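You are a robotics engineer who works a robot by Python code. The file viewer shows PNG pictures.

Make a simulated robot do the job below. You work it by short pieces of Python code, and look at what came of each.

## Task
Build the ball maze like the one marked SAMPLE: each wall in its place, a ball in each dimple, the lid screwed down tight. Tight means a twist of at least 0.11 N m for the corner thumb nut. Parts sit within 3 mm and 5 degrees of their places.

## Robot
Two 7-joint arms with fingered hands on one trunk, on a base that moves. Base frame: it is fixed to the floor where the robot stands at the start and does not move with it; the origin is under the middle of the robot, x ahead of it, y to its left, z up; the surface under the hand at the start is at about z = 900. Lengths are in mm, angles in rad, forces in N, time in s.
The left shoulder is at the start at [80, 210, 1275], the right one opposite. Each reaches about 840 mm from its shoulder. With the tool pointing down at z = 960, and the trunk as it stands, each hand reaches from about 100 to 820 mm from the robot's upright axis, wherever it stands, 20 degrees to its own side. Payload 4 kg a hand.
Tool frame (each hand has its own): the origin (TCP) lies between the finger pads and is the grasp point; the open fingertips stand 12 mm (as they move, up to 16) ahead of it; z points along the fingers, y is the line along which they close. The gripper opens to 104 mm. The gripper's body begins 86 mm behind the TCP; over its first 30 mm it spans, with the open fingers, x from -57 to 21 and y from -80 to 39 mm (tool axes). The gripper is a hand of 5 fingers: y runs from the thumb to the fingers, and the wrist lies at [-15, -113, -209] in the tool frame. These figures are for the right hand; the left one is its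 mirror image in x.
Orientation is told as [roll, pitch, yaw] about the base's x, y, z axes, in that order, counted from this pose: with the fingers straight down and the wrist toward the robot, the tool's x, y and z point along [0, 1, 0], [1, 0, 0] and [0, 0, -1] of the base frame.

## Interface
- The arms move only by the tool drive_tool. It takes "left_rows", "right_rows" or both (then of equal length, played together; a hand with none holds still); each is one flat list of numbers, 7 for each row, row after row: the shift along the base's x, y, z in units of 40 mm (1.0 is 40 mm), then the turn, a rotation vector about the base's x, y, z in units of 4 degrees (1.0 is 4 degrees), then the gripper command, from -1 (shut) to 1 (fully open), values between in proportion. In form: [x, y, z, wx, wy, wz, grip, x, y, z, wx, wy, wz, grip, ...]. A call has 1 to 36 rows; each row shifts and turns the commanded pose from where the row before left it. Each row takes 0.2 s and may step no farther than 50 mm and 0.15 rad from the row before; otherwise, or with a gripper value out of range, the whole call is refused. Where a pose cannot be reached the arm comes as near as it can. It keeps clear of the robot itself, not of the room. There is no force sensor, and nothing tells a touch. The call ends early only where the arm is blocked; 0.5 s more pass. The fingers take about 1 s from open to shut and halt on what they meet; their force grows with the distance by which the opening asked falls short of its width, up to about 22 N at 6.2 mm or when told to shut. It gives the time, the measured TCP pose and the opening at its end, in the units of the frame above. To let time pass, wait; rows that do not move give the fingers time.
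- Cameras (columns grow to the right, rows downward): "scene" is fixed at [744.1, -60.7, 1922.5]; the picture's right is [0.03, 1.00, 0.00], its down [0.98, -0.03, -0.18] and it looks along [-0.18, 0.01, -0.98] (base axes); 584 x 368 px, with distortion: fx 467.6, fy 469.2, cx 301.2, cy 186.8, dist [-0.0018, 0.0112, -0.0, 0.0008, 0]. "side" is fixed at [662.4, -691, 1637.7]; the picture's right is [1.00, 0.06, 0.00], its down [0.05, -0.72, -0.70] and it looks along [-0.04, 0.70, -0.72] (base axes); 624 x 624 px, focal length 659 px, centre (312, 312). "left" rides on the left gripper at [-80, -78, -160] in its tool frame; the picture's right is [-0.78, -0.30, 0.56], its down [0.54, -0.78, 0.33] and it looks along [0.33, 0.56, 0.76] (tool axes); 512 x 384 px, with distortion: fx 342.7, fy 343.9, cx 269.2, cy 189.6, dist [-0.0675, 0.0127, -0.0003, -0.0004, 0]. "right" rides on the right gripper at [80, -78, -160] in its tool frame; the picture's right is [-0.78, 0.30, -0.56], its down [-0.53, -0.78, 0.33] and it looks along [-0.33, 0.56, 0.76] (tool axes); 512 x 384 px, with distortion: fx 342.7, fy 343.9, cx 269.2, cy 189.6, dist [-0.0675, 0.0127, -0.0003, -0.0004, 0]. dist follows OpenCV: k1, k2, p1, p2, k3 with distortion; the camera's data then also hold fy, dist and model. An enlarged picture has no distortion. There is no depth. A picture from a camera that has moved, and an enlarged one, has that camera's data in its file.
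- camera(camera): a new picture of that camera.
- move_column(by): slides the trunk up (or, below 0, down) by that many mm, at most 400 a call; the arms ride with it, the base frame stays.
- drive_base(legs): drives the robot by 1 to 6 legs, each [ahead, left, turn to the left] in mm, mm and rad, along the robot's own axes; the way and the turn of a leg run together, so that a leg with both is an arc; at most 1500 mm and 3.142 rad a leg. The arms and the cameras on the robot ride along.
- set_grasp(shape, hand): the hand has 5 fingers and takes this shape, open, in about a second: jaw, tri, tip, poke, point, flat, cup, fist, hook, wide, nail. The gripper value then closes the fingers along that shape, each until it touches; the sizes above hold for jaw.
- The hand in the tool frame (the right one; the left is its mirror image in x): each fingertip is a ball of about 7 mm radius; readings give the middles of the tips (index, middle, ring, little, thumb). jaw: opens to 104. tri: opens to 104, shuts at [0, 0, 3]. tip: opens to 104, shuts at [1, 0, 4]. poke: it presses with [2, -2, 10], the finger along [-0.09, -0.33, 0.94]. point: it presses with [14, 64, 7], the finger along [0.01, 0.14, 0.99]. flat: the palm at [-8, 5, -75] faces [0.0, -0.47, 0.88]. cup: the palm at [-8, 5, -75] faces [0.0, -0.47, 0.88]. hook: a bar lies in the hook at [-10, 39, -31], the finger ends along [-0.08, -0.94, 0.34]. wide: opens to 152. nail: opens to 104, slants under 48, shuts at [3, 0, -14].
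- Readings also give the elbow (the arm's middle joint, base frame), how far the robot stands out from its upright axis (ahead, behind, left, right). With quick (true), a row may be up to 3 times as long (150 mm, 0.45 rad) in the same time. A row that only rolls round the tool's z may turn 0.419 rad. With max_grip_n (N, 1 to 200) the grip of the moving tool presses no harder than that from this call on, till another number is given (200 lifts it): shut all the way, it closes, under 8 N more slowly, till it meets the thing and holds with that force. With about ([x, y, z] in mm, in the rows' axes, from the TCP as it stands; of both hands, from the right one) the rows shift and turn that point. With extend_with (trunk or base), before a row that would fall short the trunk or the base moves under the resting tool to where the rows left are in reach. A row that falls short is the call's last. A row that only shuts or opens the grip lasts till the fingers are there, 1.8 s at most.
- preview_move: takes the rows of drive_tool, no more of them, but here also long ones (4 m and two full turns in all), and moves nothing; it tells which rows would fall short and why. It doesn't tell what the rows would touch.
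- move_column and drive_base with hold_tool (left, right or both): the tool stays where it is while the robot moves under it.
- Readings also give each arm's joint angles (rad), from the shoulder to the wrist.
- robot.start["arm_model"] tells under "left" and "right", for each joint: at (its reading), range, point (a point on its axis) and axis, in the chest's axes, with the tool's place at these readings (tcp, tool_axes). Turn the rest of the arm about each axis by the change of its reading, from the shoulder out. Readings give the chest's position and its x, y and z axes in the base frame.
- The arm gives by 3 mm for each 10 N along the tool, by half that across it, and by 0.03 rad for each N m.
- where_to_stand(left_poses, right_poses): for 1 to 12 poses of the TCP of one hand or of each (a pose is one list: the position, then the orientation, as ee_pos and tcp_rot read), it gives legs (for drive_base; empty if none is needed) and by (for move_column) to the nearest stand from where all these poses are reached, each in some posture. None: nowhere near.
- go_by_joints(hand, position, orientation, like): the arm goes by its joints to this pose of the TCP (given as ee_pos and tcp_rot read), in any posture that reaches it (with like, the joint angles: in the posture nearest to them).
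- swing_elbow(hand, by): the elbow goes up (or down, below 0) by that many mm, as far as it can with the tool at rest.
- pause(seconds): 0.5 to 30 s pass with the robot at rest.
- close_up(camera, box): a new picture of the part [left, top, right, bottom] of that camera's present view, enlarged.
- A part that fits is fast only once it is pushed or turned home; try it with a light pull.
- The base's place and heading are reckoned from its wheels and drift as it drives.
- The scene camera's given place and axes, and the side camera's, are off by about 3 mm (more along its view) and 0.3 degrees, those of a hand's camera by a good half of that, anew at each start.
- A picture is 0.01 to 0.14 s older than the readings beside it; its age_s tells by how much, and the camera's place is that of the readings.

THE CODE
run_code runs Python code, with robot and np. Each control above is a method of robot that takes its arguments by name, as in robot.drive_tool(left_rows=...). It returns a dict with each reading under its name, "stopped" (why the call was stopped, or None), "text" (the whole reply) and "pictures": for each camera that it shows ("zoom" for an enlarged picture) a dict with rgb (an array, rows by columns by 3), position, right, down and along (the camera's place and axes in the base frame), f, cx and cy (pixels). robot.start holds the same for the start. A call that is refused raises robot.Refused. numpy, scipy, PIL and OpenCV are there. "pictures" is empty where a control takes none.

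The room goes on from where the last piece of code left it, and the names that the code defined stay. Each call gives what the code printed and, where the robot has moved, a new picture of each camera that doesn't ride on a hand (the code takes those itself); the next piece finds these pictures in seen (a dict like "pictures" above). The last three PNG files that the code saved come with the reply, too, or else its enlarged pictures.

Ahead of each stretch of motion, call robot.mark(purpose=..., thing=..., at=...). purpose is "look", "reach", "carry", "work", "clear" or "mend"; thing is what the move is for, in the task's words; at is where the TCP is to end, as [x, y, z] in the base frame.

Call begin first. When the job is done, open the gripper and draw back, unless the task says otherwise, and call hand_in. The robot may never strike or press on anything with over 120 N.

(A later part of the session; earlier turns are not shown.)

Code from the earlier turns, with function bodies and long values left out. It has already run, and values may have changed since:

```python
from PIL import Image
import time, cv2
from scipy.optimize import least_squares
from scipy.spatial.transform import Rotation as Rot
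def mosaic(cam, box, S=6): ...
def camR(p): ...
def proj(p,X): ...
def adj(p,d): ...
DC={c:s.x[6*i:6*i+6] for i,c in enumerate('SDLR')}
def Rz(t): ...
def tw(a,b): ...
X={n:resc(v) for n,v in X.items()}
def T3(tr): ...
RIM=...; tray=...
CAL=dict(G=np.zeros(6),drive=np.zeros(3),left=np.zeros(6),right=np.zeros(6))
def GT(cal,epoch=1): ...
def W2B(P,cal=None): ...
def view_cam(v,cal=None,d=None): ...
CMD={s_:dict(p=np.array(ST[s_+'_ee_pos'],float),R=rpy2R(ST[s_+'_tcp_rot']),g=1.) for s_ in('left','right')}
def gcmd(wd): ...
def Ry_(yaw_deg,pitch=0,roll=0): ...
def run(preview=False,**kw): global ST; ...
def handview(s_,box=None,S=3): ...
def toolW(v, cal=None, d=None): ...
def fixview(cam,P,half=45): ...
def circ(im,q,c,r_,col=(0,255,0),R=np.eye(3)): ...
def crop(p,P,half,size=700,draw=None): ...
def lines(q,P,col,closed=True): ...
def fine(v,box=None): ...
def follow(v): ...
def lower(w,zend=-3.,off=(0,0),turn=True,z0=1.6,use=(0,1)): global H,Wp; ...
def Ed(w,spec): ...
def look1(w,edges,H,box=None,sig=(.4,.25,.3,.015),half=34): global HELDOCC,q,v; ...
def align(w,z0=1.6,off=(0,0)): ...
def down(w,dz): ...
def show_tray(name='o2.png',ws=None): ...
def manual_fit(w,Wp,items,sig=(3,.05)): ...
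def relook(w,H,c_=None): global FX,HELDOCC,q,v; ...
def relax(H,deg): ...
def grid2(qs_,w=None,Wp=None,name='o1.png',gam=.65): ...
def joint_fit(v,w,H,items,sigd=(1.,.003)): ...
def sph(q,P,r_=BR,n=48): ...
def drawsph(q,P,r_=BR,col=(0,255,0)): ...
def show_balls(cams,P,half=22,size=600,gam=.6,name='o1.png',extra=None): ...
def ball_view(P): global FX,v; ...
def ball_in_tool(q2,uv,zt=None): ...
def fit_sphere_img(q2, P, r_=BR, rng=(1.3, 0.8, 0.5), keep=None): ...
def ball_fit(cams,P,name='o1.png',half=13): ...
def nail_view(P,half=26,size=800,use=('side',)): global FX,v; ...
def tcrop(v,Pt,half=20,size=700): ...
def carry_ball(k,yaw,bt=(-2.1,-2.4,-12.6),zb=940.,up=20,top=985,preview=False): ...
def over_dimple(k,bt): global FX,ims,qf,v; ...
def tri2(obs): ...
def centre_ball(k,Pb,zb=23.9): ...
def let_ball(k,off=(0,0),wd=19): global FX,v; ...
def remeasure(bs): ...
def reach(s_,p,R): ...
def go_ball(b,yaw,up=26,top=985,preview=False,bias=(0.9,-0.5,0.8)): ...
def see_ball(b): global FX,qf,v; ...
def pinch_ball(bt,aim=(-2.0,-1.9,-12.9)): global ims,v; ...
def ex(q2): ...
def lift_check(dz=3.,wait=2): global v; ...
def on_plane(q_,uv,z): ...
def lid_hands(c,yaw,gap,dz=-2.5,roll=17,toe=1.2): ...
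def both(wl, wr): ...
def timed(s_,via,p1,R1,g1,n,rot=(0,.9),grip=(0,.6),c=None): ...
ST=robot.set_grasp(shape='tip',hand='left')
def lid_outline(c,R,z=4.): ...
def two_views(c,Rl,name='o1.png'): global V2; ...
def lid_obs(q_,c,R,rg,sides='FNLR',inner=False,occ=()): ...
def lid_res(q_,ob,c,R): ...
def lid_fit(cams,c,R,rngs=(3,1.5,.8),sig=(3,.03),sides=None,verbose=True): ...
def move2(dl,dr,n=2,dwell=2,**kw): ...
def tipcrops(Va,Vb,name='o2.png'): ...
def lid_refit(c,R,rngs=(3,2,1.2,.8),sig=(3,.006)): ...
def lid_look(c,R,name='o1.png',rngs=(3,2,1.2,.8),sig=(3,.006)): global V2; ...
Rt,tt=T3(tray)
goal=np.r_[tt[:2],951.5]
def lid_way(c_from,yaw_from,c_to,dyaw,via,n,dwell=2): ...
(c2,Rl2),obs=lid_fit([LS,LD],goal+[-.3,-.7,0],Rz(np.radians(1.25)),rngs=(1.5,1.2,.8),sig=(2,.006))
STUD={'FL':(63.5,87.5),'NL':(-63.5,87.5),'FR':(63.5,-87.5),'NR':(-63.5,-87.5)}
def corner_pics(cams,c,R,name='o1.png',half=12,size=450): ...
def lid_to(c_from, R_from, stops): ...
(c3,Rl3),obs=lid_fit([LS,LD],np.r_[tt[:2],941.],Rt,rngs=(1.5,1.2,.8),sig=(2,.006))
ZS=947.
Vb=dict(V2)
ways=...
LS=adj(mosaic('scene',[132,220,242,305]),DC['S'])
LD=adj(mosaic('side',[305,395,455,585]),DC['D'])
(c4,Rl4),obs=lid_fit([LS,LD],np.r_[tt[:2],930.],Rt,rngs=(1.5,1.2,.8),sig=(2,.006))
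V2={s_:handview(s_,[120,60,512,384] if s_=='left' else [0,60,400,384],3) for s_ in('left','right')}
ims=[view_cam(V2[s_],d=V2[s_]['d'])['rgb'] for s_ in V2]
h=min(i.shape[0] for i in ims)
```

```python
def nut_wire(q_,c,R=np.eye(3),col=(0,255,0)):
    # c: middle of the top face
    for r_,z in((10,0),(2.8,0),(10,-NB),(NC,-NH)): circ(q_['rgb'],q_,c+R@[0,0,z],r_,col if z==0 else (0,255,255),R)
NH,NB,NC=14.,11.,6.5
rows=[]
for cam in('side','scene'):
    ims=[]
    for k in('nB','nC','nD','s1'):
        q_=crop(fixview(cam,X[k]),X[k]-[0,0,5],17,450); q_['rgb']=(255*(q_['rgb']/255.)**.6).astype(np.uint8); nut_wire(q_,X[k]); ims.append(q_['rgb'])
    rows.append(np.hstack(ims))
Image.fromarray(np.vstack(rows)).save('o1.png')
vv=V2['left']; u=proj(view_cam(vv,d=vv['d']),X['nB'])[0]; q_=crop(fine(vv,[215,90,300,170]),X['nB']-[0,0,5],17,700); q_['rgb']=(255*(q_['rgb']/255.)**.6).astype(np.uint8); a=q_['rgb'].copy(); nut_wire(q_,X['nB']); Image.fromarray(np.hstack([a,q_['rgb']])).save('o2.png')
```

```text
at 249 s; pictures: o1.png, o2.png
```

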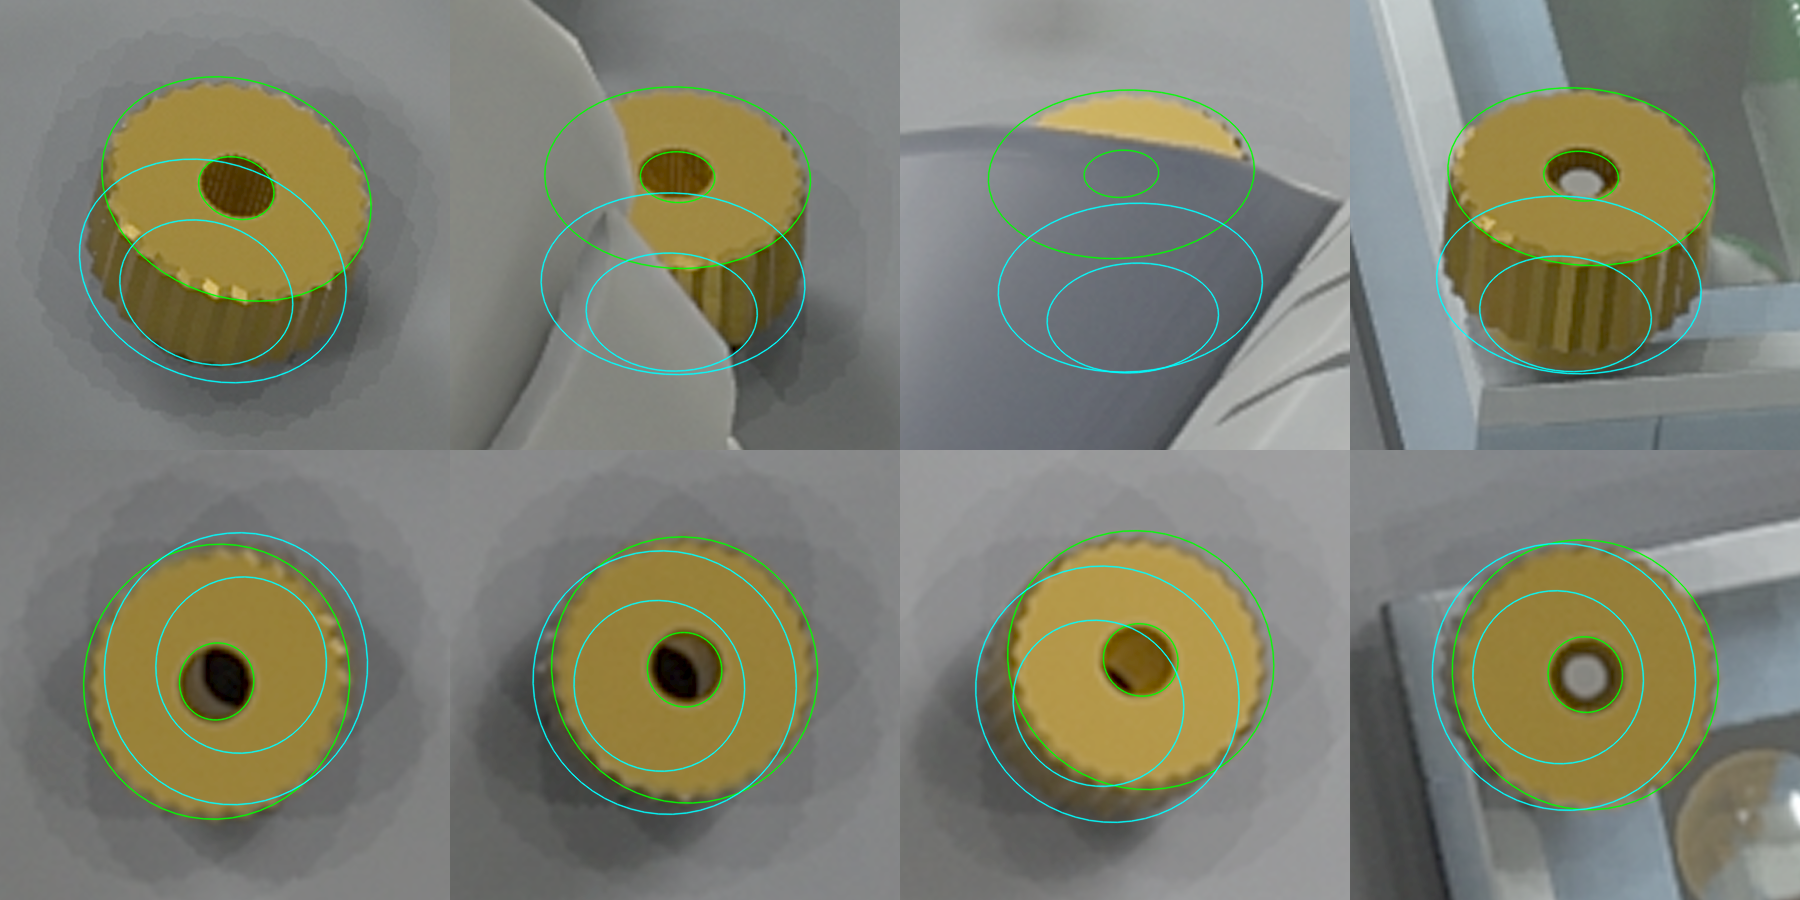

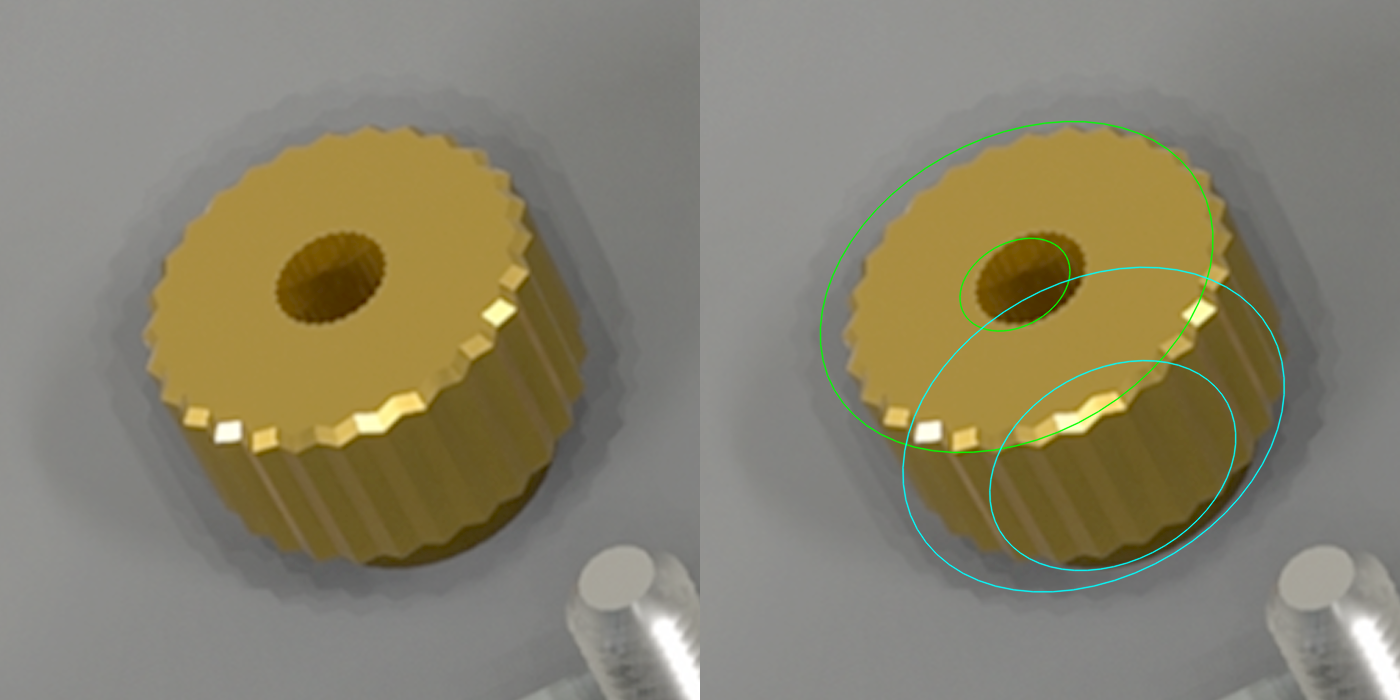

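```python
NB,NC=9.3,6.8
Rg,_=GT(CAL)
def lift_then(s_,up,via_z,p1,R1,g1,n,out=(0,0,0)):
    c=dict(CMD[s_]); a=c['p']+[0,0,up]+out; first=[(c['p']+(a-c['p'])*.4,c['R'],c['g'],1),(a,c['R'],c['g'],1)]; c['p']=a
    return first+timed(s_,[np.r_[a[:2],via_z],np.r_[p1[:2],via_z]],p1,R1,g1,n,c=c)
ways={'right':lift_then('right',30,990,W2B(np.r_[X['nA'][:2],958.]),Rg.T@Ry_(55),1.,10,out=(0,-4,0)),
      'left':lift_then('left',30,990,W2B(np.r_[X['nC'][:2],958.]),Rg.T@Ry_(45),1.,10,out=(0,4,0))}
for s_ in ways: print(np.array([w_[0] for w_ in ways[s_]]).round(0).tolist())
run(preview=True,**ways)
chest=np.array(ST['chest position'])
```

```text
[[713.0, -403.0, 947.0], [713.0, -405.0, 965.0], [707.0, -399.0, 974.0], [695.0, -385.0, 978.0], [680.0, -368.0, 981.0], [663.0, -348.0, 983.0], [646.0, -328.0, 983.0], [628.0, -307.0, 982.0], [611.0, -288.0, 979.0], [597.0, -271.0, 975.0], [585.0, -257.0, 969.0], [580.0, -251.0, 959.0]]
[[705.0, -183.0, 945.0], [705.0, -180.0, 963.0], [703.0, -168.0, 972.0], [699.0, -144.0, 977.0], [694.0, -115.0, 981.0], [688.0, -82.0, 982.0], [682.0, -47.0, 983.0], [676.0, -12.0, 982.0], [670.0, 21.0, 979.0], [665.0, 50.0, 976.0], [661.0, 73.0, 970.0], [659.0, 85.0, 959.0]]
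12 rows: every row is in reach
left fingertips at the last pose, as now bent (base frame): [[690.0, 115.0, 956.0], [651.0, 89.0, 1007.0], [637.0, 98.0, 1015.0], [629.0, 105.0, 1022.0], [630.0, 55.0, 957.0]]
right fingertips at the last pose, as now bent (base frame): [[604.0, -218.0, 954.0], [585.0, -261.0, 1005.0], [596.0, -273.0, 1014.0], [605.0, -281.0, 1020.0], [554.0, -287.0, 955.0]]
at 249 s; pictures: scene, side
```

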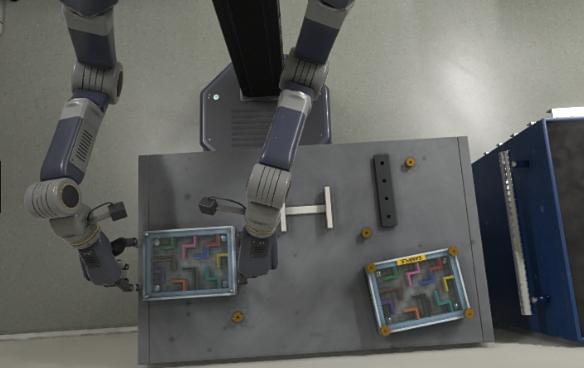

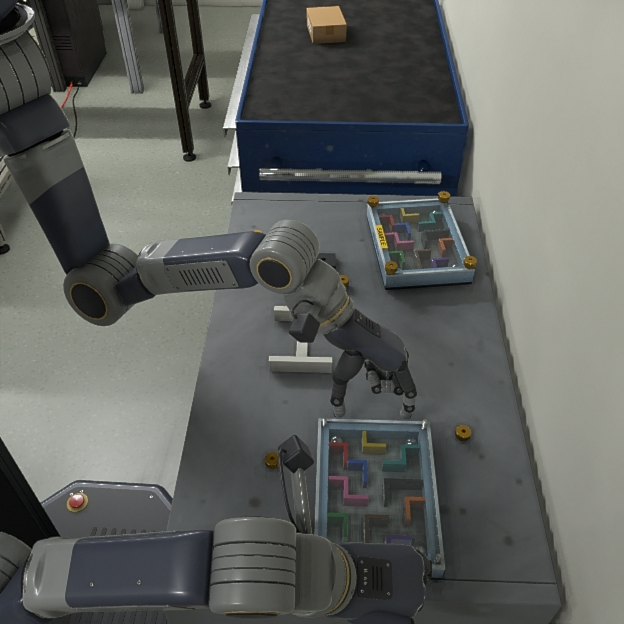

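```python
robot.mark(purpose='reach',thing='thumb nuts',at=W2B(X['nA']).round(1).tolist())
run(**ways)
for s_ in('right','left'):
    ST=robot.set_grasp(shape='tri',hand=s_); CMD[s_]['g']=1.; print(s_,ST[s_+'_fingertips'])
def bore_fit(q2,P,R=np.eye(3),rngs=(1.5,.8,.4),r_=2.8):
    # shift P across the line of sight till the bore's mouth sits on the picture's edge
    img=cv2.GaussianBlur(q2['rgb'].astype(np.float32).mean(2),(0,0),1.5); M=camR(q2); P=np.array(P,float); ppm=q2['f']/((P-q2['position'])@M[2]); a=np.linspace(0,2*np.pi,48,endpoint=False)
    for rg in rngs:
        U=proj(q2,P+r_*np.c_[np.cos(a),np.sin(a),0*a]@R.T); T=np.roll(U,-1,0)-np.roll(U,1,0); N=np.c_[T[:,1],-T[:,0]]; N/=np.linalg.norm(N,axis=1)[:,None]; N*=np.sign(((U-U.mean(0))*N).sum(1))[:,None]
        ts=np.arange(-rg*ppm,rg*ppm,.5); pts=(U[:,None]+ts[None,:,None]*N[:,None]).astype(np.float32); pr=cv2.remap(img,pts[...,0],pts[...,1],cv2.INTER_LINEAR); g=np.gradient(pr,axis=1); j=g.argmax(1); ok=g.max(1)>.3*np.median(g.max(1))
        b=ts[j]/ppm; s=least_squares(lambda x:((N@x[:2]+x[2]-b)/.08)[ok],np.zeros(3),loss='cauchy'); P=P+s.x[:2]@M[:2]
    return P,np.median(np.abs(s.fun))*.08*1.48,s.x[2]
def find_nut(q_,P,R=np.eye(3),half=18,size=600):
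    q2=crop(q_,P,half,size); hsv=cv2.cvtColor(q2['rgb'],cv2.COLOR_RGB2HSV); gold=((hsv[...,0]>10)&(hsv[...,0]<32)&(hsv[...,1]>100)).astype(np.uint8)
    V=cv2.GaussianBlur(hsv[...,2].astype(np.float32),(0,0),3); U=proj(q2,P)[0]; ppm=size/2/half
    a=np.linspace(0,2*np.pi,24,endpoint=False); ring=lambda r_:proj(q2,P+r_*np.c_[np.cos(a),np.sin(a),0*a]@R.T)-U; ri,ro=ring(2.3),ring(3.5); best=(-1e9,None)
    for dx in np.arange(-4,4.01,.25)*ppm:
        for dy in np.arange(-4,4.01,.25)*ppm:
            i_=np.round(U+[dx,dy]+ri).astype(int); o_=np.round(U+[dx,dy]+ro).astype(int); sc=np.median(V[o_[:,1],o_[:,0]]-V[i_[:,1],i_[:,0]])*gold[o_[:,1],o_[:,0]].mean()
            if sc>best[0]: best=(sc,np.array([dx,dy])/ppm)
    P2,rms,dr=bore_fit(q2,P+best[1]@camR(q2)[:2],R,rngs=(.7,.4)); q2['rgb']=(255*(q2['rgb']/255.)**.65).astype(np.uint8); nut_wire(q2,P2,R); return P2,q2,rms,dr
def see_nuts(pairs,ztop=914.2,name='o1.png',half=18):
    global V2
    res={}; ims=[]
    for s_,k in pairs.items():
        V2[s_]=vv=handview(s_,[200,170,400,370] if s_=='left' else [130,170,330,370],5); follow(vv); q_=view_cam(vv,d=vv['d']); P,q2,rms,dr=find_nut(q_,np.r_[X[k][:2],ztop],half=half)
        P=on_plane(q_,proj(q_,P)[0],ztop); Rv,tv=toolW(vv); res[s_]=Rv.T@(P-tv); print(s_,k,'off',(P-X[k]).round(2),'in tool',res[s_].round(2),'rms %.2f dr %.2f'%(rms,dr)); ims.append(q2['rgb'])
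    Image.fromarray(np.hstack(ims)).save(name); return res
res=see_nuts({'left':'nC','right':'nA'})
```

```text
left t 252.9 pos [659.7  85.7 959.5] rot [-0.17  0.11 44.52] err [0.81 0.7  0.25] [-0.25 -0.08 -0.49] w 100.0 tips [0.0, 56.8, 3.5] [0.2, -59.9, 2.1] elbow [324.2, -8.4, 995.4] q [-0.37  0.42  0.39  1.75 -0.57 -1.6   0.58] chest [150.8, -173.1, 1274.3]  
right t 252.9 pos [ 578.5 -252.8  957.6] rot [ 0.34  0.   54.89] err [-1.93 -1.36 -1.43] [ 0.15  0.24 -0.12] w 95.5 tips [0.6, 55.1, 4.2] [0.8, -59.9, 1.7] elbow [301.5, -449.7, 992.9] q [ 0.61  0.38 -0.85  1.9   0.67 -1.57 -0.48] chest [150.8, -173.1, 1274.3]  
right [[7.7, 57.3, 3.2], [-9.1, 55.1, 4.0], [-25.1, -7.5, -56.3], [-36.2, -8.2, -61.8], [0.8, -59.9, 1.7]]
left [[-8.3, 58.3, 3.2], [8.8, 53.5, 3.5], [25.3, -6.9, -55.1], [35.6, -7.8, -61.8], [0.2, -59.9, 2.1]]
true minus command [1.6  0.17 0.34] [-0.26 -0.08 -0.45]
left nC off [0.59 0.5  0.09] in tool [ 1.13 -0.39 44.14] rms 0.03 dr -0.02
true minus command [-1.11 -1.8  -2.34] [ 0.12  0.31 -0.14]
right nA off [-0.32 -0.04  0.36] in tool [ 0.13  1.95 41.46] rms 0.02 dr 0.01
at 267 s; pictures: scene, side, o1.png
```

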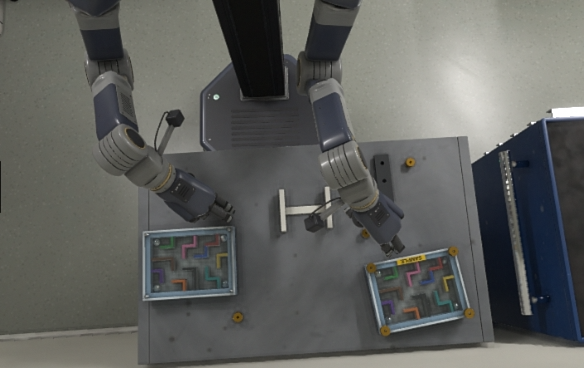

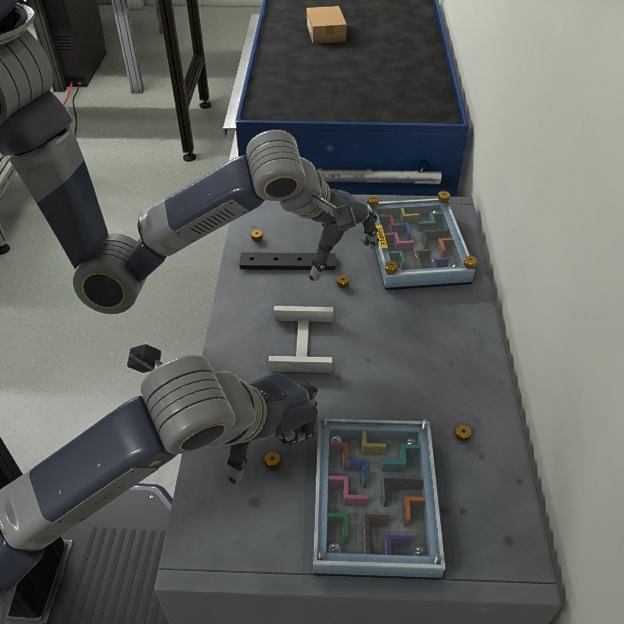

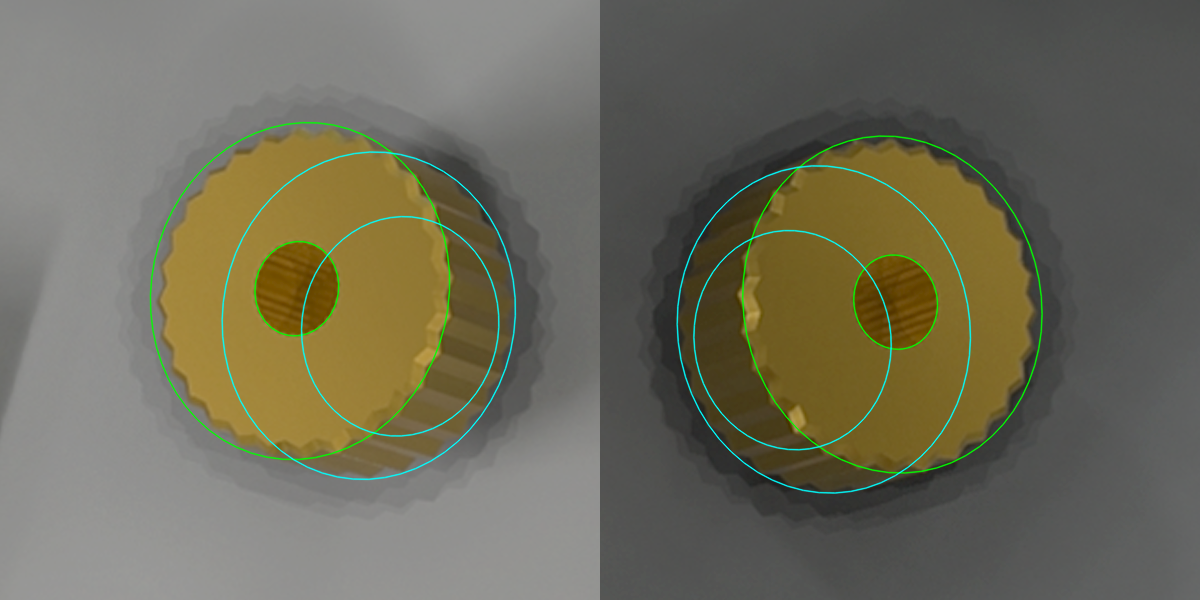

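```python
AIM={'left':np.array([0.2,1.0,-1.0]),'right':np.array([-0.2,1.0,-1.0])}
ways={}
for s_ in res:
    c=CMD[s_]; Rv,_=toolW(V2[s_]); p=c['p']+Rg.T@Rv@(res[s_]-AIM[s_]-[0,0,1.0]); R=c['R']
    ways[s_]=[(p+[0,0,36],R,gcmd(70),1),(p+[0,0,27],R,gcmd(42),1),(p+[0,0,17],R,gcmd(32),1),(p+[0,0,7],R,gcmd(32),1),(p,R,gcmd(32),1),(p,R,gcmd(32),1)]
run(**ways,max_grip_n=12)
for s_ in res: print(s_,ST[s_+'_fingertips'])
res=see_nuts({'left':'nC','right':'nA'},half=30)
```

```text
left t 270.9 pos [659.   85.5 915.7] rot [-0.17  0.11 44.52] err [1.73 0.97 0.59] [-0.25 -0.08 -0.49] w 31.9 tips [-8.9, 22.0, 4.4] [0.1, -24.3, 3.0] elbow [301.8, -0.5, 987.7] q [-0.38  0.33  0.39  1.7  -0.55 -1.49  0.66] chest [150.6, -173.0, 1274.3]  
right t 270.9 pos [ 579.5 -251.7  915.7] rot [ 0.34  0.06 54.89] err [-0.95 -1.34 -1.88] [ 0.1   0.27 -0.12] w 32.0 tips [9.3, 22.3, 3.8] [0.0, -23.0, 3.2] elbow [275.7, -434.2, 982.4] q [ 0.65  0.28 -0.87  1.83  0.61 -1.48 -0.59] chest [150.6, -173.0, 1274.3]  
left [[-8.9, 22.0, 4.4], [9.4, 23.3, 3.2], [25.3, -6.9, -55.1], [35.6, -7.8, -61.8], [0.1, -24.3, 3.0]]
right [[9.3, 22.3, 3.8], [-9.7, 23.2, 4.5], [-25.4, -7.2, -54.7], [-36.1, -7.7, -62.5], [0.0, -23.0, 3.2]]
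true minus command [2.14 0.01 0.55] [-0.25 -0.09 -0.46]
left nC off [ 1.09 -0.27  0.09] in tool [-0.21  0.54  0.21] rms 0.03 dr -0.03
true minus command [-0.68 -1.38 -2.28] [ 0.11  0.31 -0.13]
right nA off [-4.18  4.87  0.36] in tool [5.9  2.21 0.09] rms 0.20 dr 0.15
at 271 s; pictures: scene, side, o1.png
```

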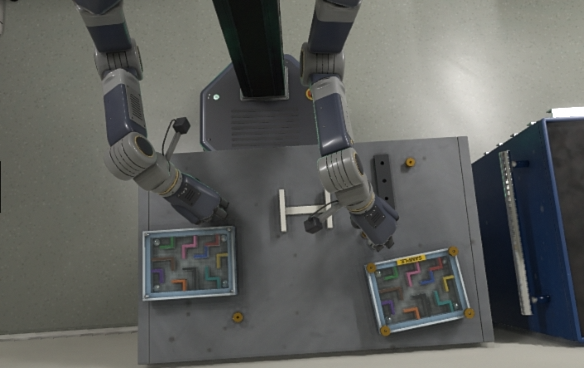

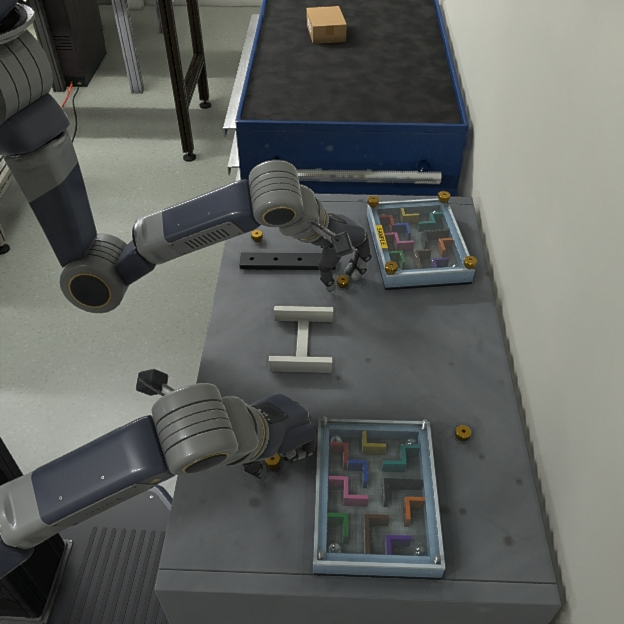

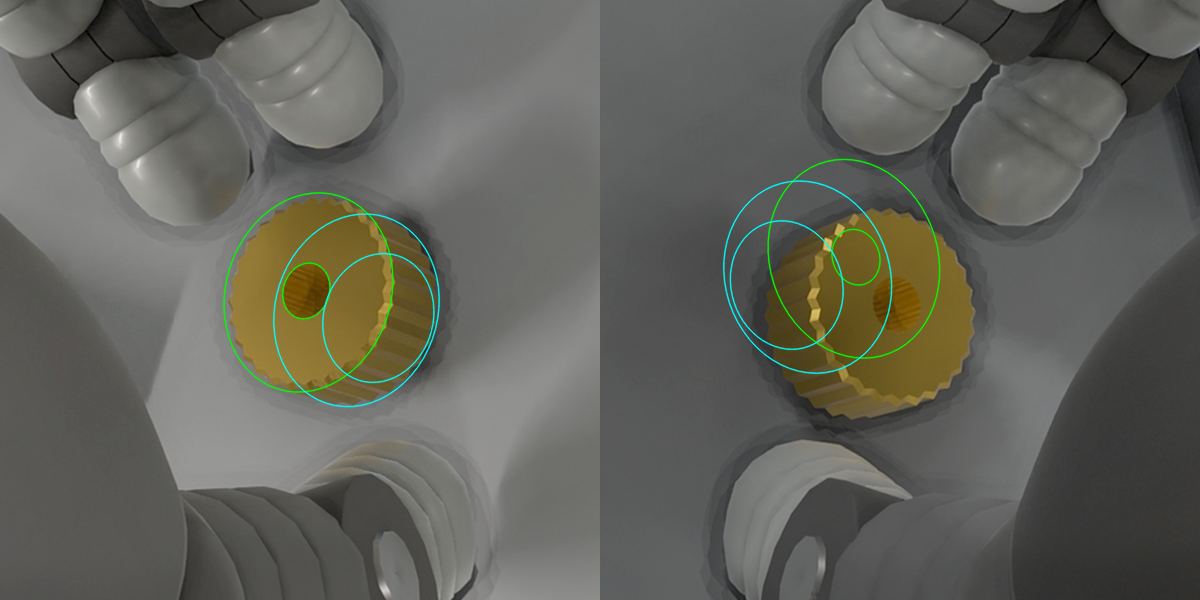

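```python
def nutmap(rgb):
    f=rgb.astype(np.float32); return 100*np.log((f[...,2]+6)/(f[...,0]+6))+40*np.log(f[...,1]+6)   # the bore is deeper in colour and darker
def bore_fit(q2,P,R=np.eye(3),rngs=(1.5,.8,.4),r_=2.8):
    img=cv2.GaussianBlur(nutmap(q2['rgb']),(0,0),1.5); M=camR(q2); P=np.array(P,float); ppm=q2['f']/((P-q2['position'])@M[2]); a=np.linspace(0,2*np.pi,48,endpoint=False)
    for rg in rngs:
        U=proj(q2,P+r_*np.c_[np.cos(a),np.sin(a),0*a]@R.T); T=np.roll(U,-1,0)-np.roll(U,1,0); N=np.c_[T[:,1],-T[:,0]]; N/=np.linalg.norm(N,axis=1)[:,None]; N*=np.sign(((U-U.mean(0))*N).sum(1))[:,None]
        ts=np.arange(-rg*ppm,rg*ppm,.5); pts=(U[:,None]+ts[None,:,None]*N[:,None]).astype(np.float32); pr=cv2.remap(img,pts[...,0],pts[...,1],cv2.INTER_LINEAR); g=np.gradient(pr,axis=1); j=g.argmax(1); ok=g.max(1)>.3*np.median(g.max(1))
        b=ts[j]/ppm; s=least_squares(lambda x:((N@x[:2]+x[2]-b)/.08)[ok],np.zeros(3),loss='cauchy'); P=P+s.x[:2]@M[:2]
    return P,np.median(np.abs(s.fun))*.08*1.48,s.x[2]
def find_nut(q_,P,R=np.eye(3),half=18,size=600,srch=4):
    q2=crop(q_,P,half,size); V=cv2.GaussianBlur(nutmap(q2['rgb']),(0,0),2); U=proj(q2,P)[0]; ppm=size/2/half
    a=np.linspace(0,2*np.pi,24,endpoint=False); ring=lambda r_:proj(q2,P+r_*np.c_[np.cos(a),np.sin(a),0*a]@R.T)-U; ri,ro=ring(2.35),ring(3.4); best=(-1e9,None)
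    for dx in np.arange(-srch,srch+.01,.25)*ppm:
        for dy in np.arange(-srch,srch+.01,.25)*ppm:
            i_=np.round(U+[dx,dy]+ri).astype(int); o_=np.round(U+[dx,dy]+ro).astype(int); sc=np.percentile(V[o_[:,1],o_[:,0]]-V[i_[:,1],i_[:,0]],25)
            if sc>best[0]: best=(sc,np.array([dx,dy])/ppm)
    P2,rms,dr=bore_fit(q2,P+best[1]@camR(q2)[:2],R,rngs=(.7,.4)); q2['rgb']=(255*(q2['rgb']/255.)**.65).astype(np.uint8); nut_wire(q2,P2,R); return P2,q2,rms,dr
for s_,k in {'left':'nC','right':'nA'}.items():
    vv=V2[s_]; q_=view_cam(vv,d=vv['d']); P,q2,rms,dr=find_nut(q_,np.r_[X[k][:2],914.2]); P=on_plane(q_,proj(q_,P)[0],914.2); Rv,tv=toolW(vv); res[s_]=Rv.T@(P-tv); print(s_,res[s_],rms,dr)
assert all(np.abs(res[s_]-AIM[s_]).max()<2.5 for s_ in res)
ways={}
for s_ in res:
    c=CMD[s_]; p=c['p']+c['R']@(res[s_]-AIM[s_]); R=c['R']; ways[s_]=[(p,R,gcmd(26),1),(p,R,-1,1),(p,R,-1,1)]
run(**ways,max_grip_n=12)
for s_ in res: print(s_,ST[s_+'_fingertips'])
res=see_nuts({'left':'nC','right':'nA'},half=22)
```

```text
left [-0.21  0.54  0.21] 0.03300137451887849 -0.033583225262176844
right [-0.07  0.06  0.06] 0.04692784343355647 -0.040434361320299865
left t 273.0 pos [657.5  83.9 913.9] rot [-0.17  0.11 44.52] err [ 0.26 -0.01 -0.  ] [-0.25 -0.08 -0.49] w 13.2 tips [-8.5, 12.0, 4.3] [0.3, -13.6, 2.0] elbow [297.2, -2.1, 983.1] q [-0.38  0.32  0.39  1.69 -0.55 -1.48  0.66] chest [150.6, -173.0, 1274.3]  
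right t 273.0 pos [ 578.9 -252.5  915.7] rot [ 0.34  0.06 54.89] err [-0.91 -1.45 -0.82] [ 0.1   0.27 -0.12] w 12.3 tips [9.8, 12.5, 4.2] [0.3, -14.7, 2.9] elbow [273.7, -432.6, 982.9] q [ 0.65  0.27 -0.87  1.83  0.61 -1.47 -0.59] chest [150.6, -173.0, 1274.3]  
left [[-8.5, 12.0, 4.3], [9.4, 14.2, 3.6], [25.0, -6.6, -62.3], [36.0, -7.2, -69.1], [0.3, -13.6, 2.0]]
right [[9.8, 12.5, 4.2], [-9.2, 13.1, 3.4], [-24.4, -6.4, -62.5], [-36.7, -6.6, -68.3], [0.3, -14.7, 2.9]]
true minus command [ 1.02 -0.56  0.2 ] [-0.31 -0.15 -0.49]
left nC off [-1.16  0.12  0.09] in tool [ 1.67  0.86 -1.36] rms 0.04 dr -0.04
true minus command [-0.05 -1.19 -1.54] [ 0.05  0.31 -0.09]
right nA off [-0.27 -0.19  0.36] in tool [ 0.07  0.74 -0.25] rms 0.03 dr -0.01
at 273 s; pictures: scene, side, o1.png
```

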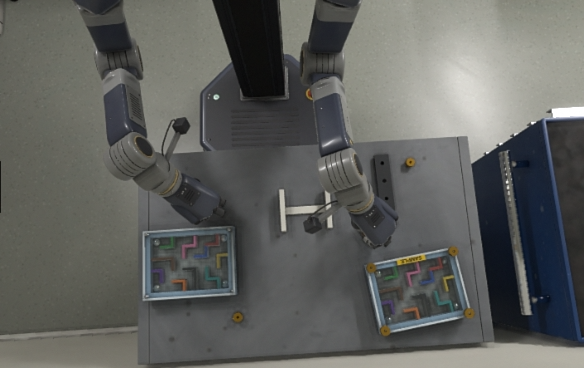

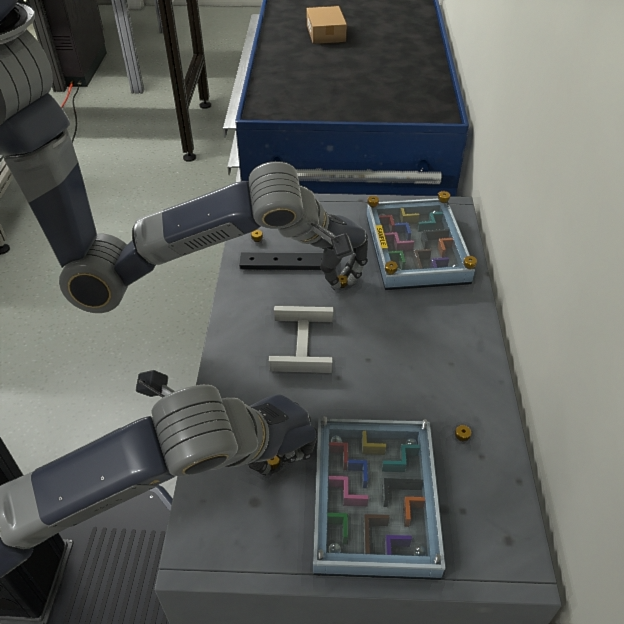

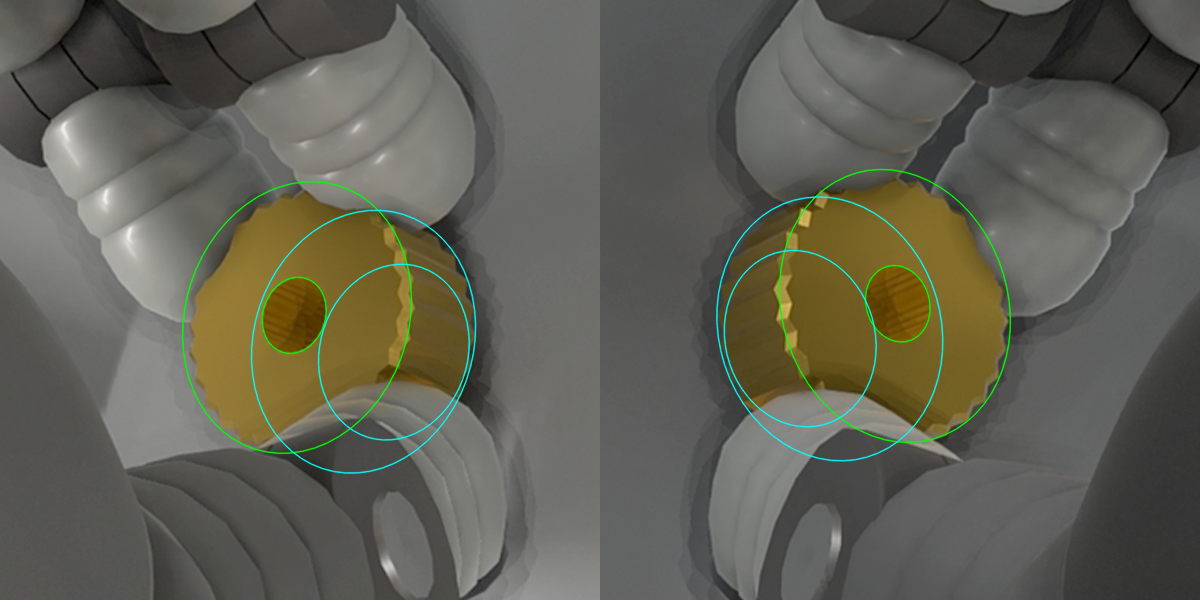

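```python
NT={s_:res[s_].copy() for s_ in res}   # top middle of the held nut, in the tool
JOB={'left':'FL','right':'NR'}
def carry_nuts(yaws,ztop=973.,n=10,preview=False,up=26,via=992):
    ways={}
    for s_,k in JOB.items():
        Rw=Ry_(yaws[s_]); p=W2B(np.r_[tw(*STUD[k]),ztop]-Rw@NT[s_]); R=Rg.T@Rw
        ways[s_]=lift_then(s_,up,via,p,R,-1,n)+[(p,R,-1,2)]
        if preview: print(np.array([w_[0] for w_ in ways[s_]]).round(0).tolist())
    if not preview: robot.mark(purpose='carry',thing='thumb nuts',at=list(ways.values())[-1][-1][0].round(1).tolist())
    run(preview=preview,**ways)
carry_nuts({'left':45,'right':55},preview=True,n=11)
```

```text
[[657.0, 84.0, 924.0], [657.0, 84.0, 940.0], [661.0, 76.0, 954.0], [669.0, 55.0, 965.0], [680.0, 27.0, 972.0], [692.0, -5.0, 978.0], [706.0, -39.0, 982.0], [719.0, -74.0, 984.0], [733.0, -108.0, 984.0], [746.0, -141.0, 984.0], [757.0, -169.0, 982.0], [766.0, -192.0, 979.0], [772.0, -206.0, 973.0], [772.0, -206.0, 973.0]]
[[580.0, -251.0, 927.0], [580.0, -251.0, 943.0], [581.0, -253.0, 951.0], [584.0, -259.0, 962.0], [590.0, -271.0, 970.0], [598.0, -286.0, 977.0], [606.0, -303.0, 981.0], [615.0, -320.0, 984.0], [624.0, -337.0, 985.0], [632.0, -353.0, 985.0], [640.0, -367.0, 983.0], [645.0, -378.0, 980.0], [648.0, -384.0, 974.0], [648.0, -384.0, 974.0]]
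15 rows: every row is in reach
left fingertips at the last pose, as now bent (base frame): [[788.0, -204.0, 969.0], [776.0, -190.0, 969.0], [751.0, -193.0, 1036.0], [742.0, -186.0, 1042.0], [763.0, -216.0, 971.0]]
right fingertips at the last pose, as now bent (base frame): [[647.0, -369.0, 969.0], [662.0, -379.0, 970.0], [663.0, -404.0, 1035.0], [673.0, -411.0, 1041.0], [639.0, -397.0, 970.0]]
at 273 s; pictures: scene, side
```

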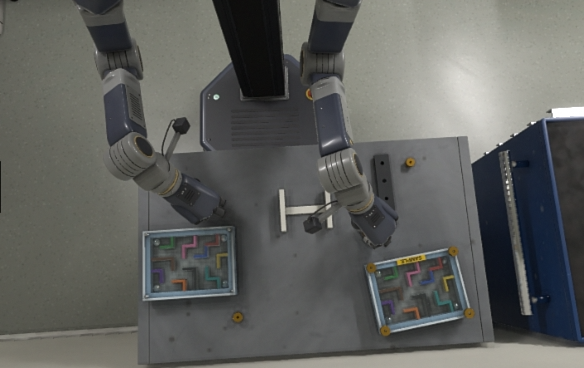

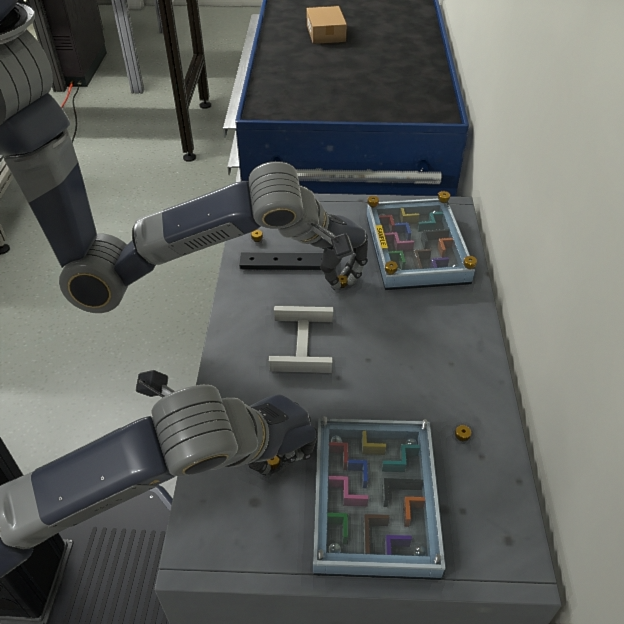

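```python
LS=adj(mosaic('scene',[132,220,242,305]),DC['S']); LD=adj(mosaic('side',[305,405,455,585]),DC['D'])
(c4,Rl4),obs=lid_fit([LS,LD],np.r_[tt[:2],930.],Rt,rngs=(1.5,1.2,.8),sig=(2,.006)); print(Rt.T@(c4-tt),np.degrees(Rot.from_matrix(Rt.T@Rl4).as_rotvec()))
corner_pics([[(LS,k) for k in STUD],[(LD,k) for k in STUD]],None,None,half=13,name='o2.png')
carry_nuts({'left':45,'right':55},n=11)
def over_studs(half=30,name='o1.png'):
    global V2
    ims=[]; out={}
    for s_,k in JOB.items():
        V2[s_]=vv=handview(s_,[200,170,400,370] if s_=='left' else [130,170,330,370],5); follow(vv); q_=view_cam(vv,d=vv['d']); Rv,tv=toolW(vv)
        P,q2,rms,dr=find_nut(q_,Rv@NT[s_]+tv,half=half,size=900,srch=3); S=np.r_[tw(*STUD[k]),ZS]; circ(q2['rgb'],q2,S,1.5,(255,0,0)); circ(q2['rgb'],q2,np.r_[S[:2],934],2.5,(255,0,255))
        print(s_,'nut in tool',(Rv.T@(P-tv)).round(2),'from stud',(P-S).round(2),'rms %.2f dr %.2f'%(rms,dr)); ims.append(q2['rgb']); out[s_]=(P,q2)
    Image.fromarray(np.hstack(ims)).save(name); return out
out=over_studs()
```

```text
moved [-0.02 -0.9   0.66] [-0.08 -0.08  0.13] [{'F': 63, 'N': 63, 'L': 46, 'R': 47}, {'F': 63, 'N': 63, 'L': 45, 'R': 47}] rms [0.1, 0.03] sd [0.01 0.02 0.04 0.03 0.05 0.01]
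[-0.04 -0.9  18.5 ] [-0.09 -0.08  0.13]
left t 277.1 pos [ 772.6 -204.8  972.4] rot [-0.17  0.11 44.52] err [ 0.98  1.6  -0.17] [-0.25 -0.08 -0.49] w 12.0 tips [-8.6, 11.0, 4.4] [1.2, -14.8, 2.9] elbow [424.0, -123.7, 1115.6] q [-0.68  1.07  0.21  0.68 -0.81 -1.55  1.28] chest [151.8, -174.8, 1275.5]  
right t 277.1 pos [ 646.9 -384.9  972.1] rot [ 0.34  0.   54.89] err [-1.43 -1.37 -1.52] [ 0.15  0.24 -0.12] w 13.6 tips [9.8, 12.5, 4.2] [-0.1, -14.8, 1.7] elbow [333.9, -507.0, 1023.7] q [ 0.76  0.62 -0.68  1.6   0.93 -1.64 -0.77] chest [151.8, -174.8, 1275.5]  
true minus command [ 0.58  0.93 -0.5 ] [-0.29 -0.11 -0.43]
left nut in tool [ 1.74  0.66 -1.25] from stud [ 0.4   0.85 25.38] rms 0.03 dr -0.02
true minus command [-0.44 -1.07 -1.71] [ 0.2   0.3  -0.17]
right nut in tool [-0.46  0.72 -0.47] from stud [-0.02 -1.39 24.51] rms 0.04 dr -0.03
at 277 s; pictures: scene, side, o2.png, o1.png
```

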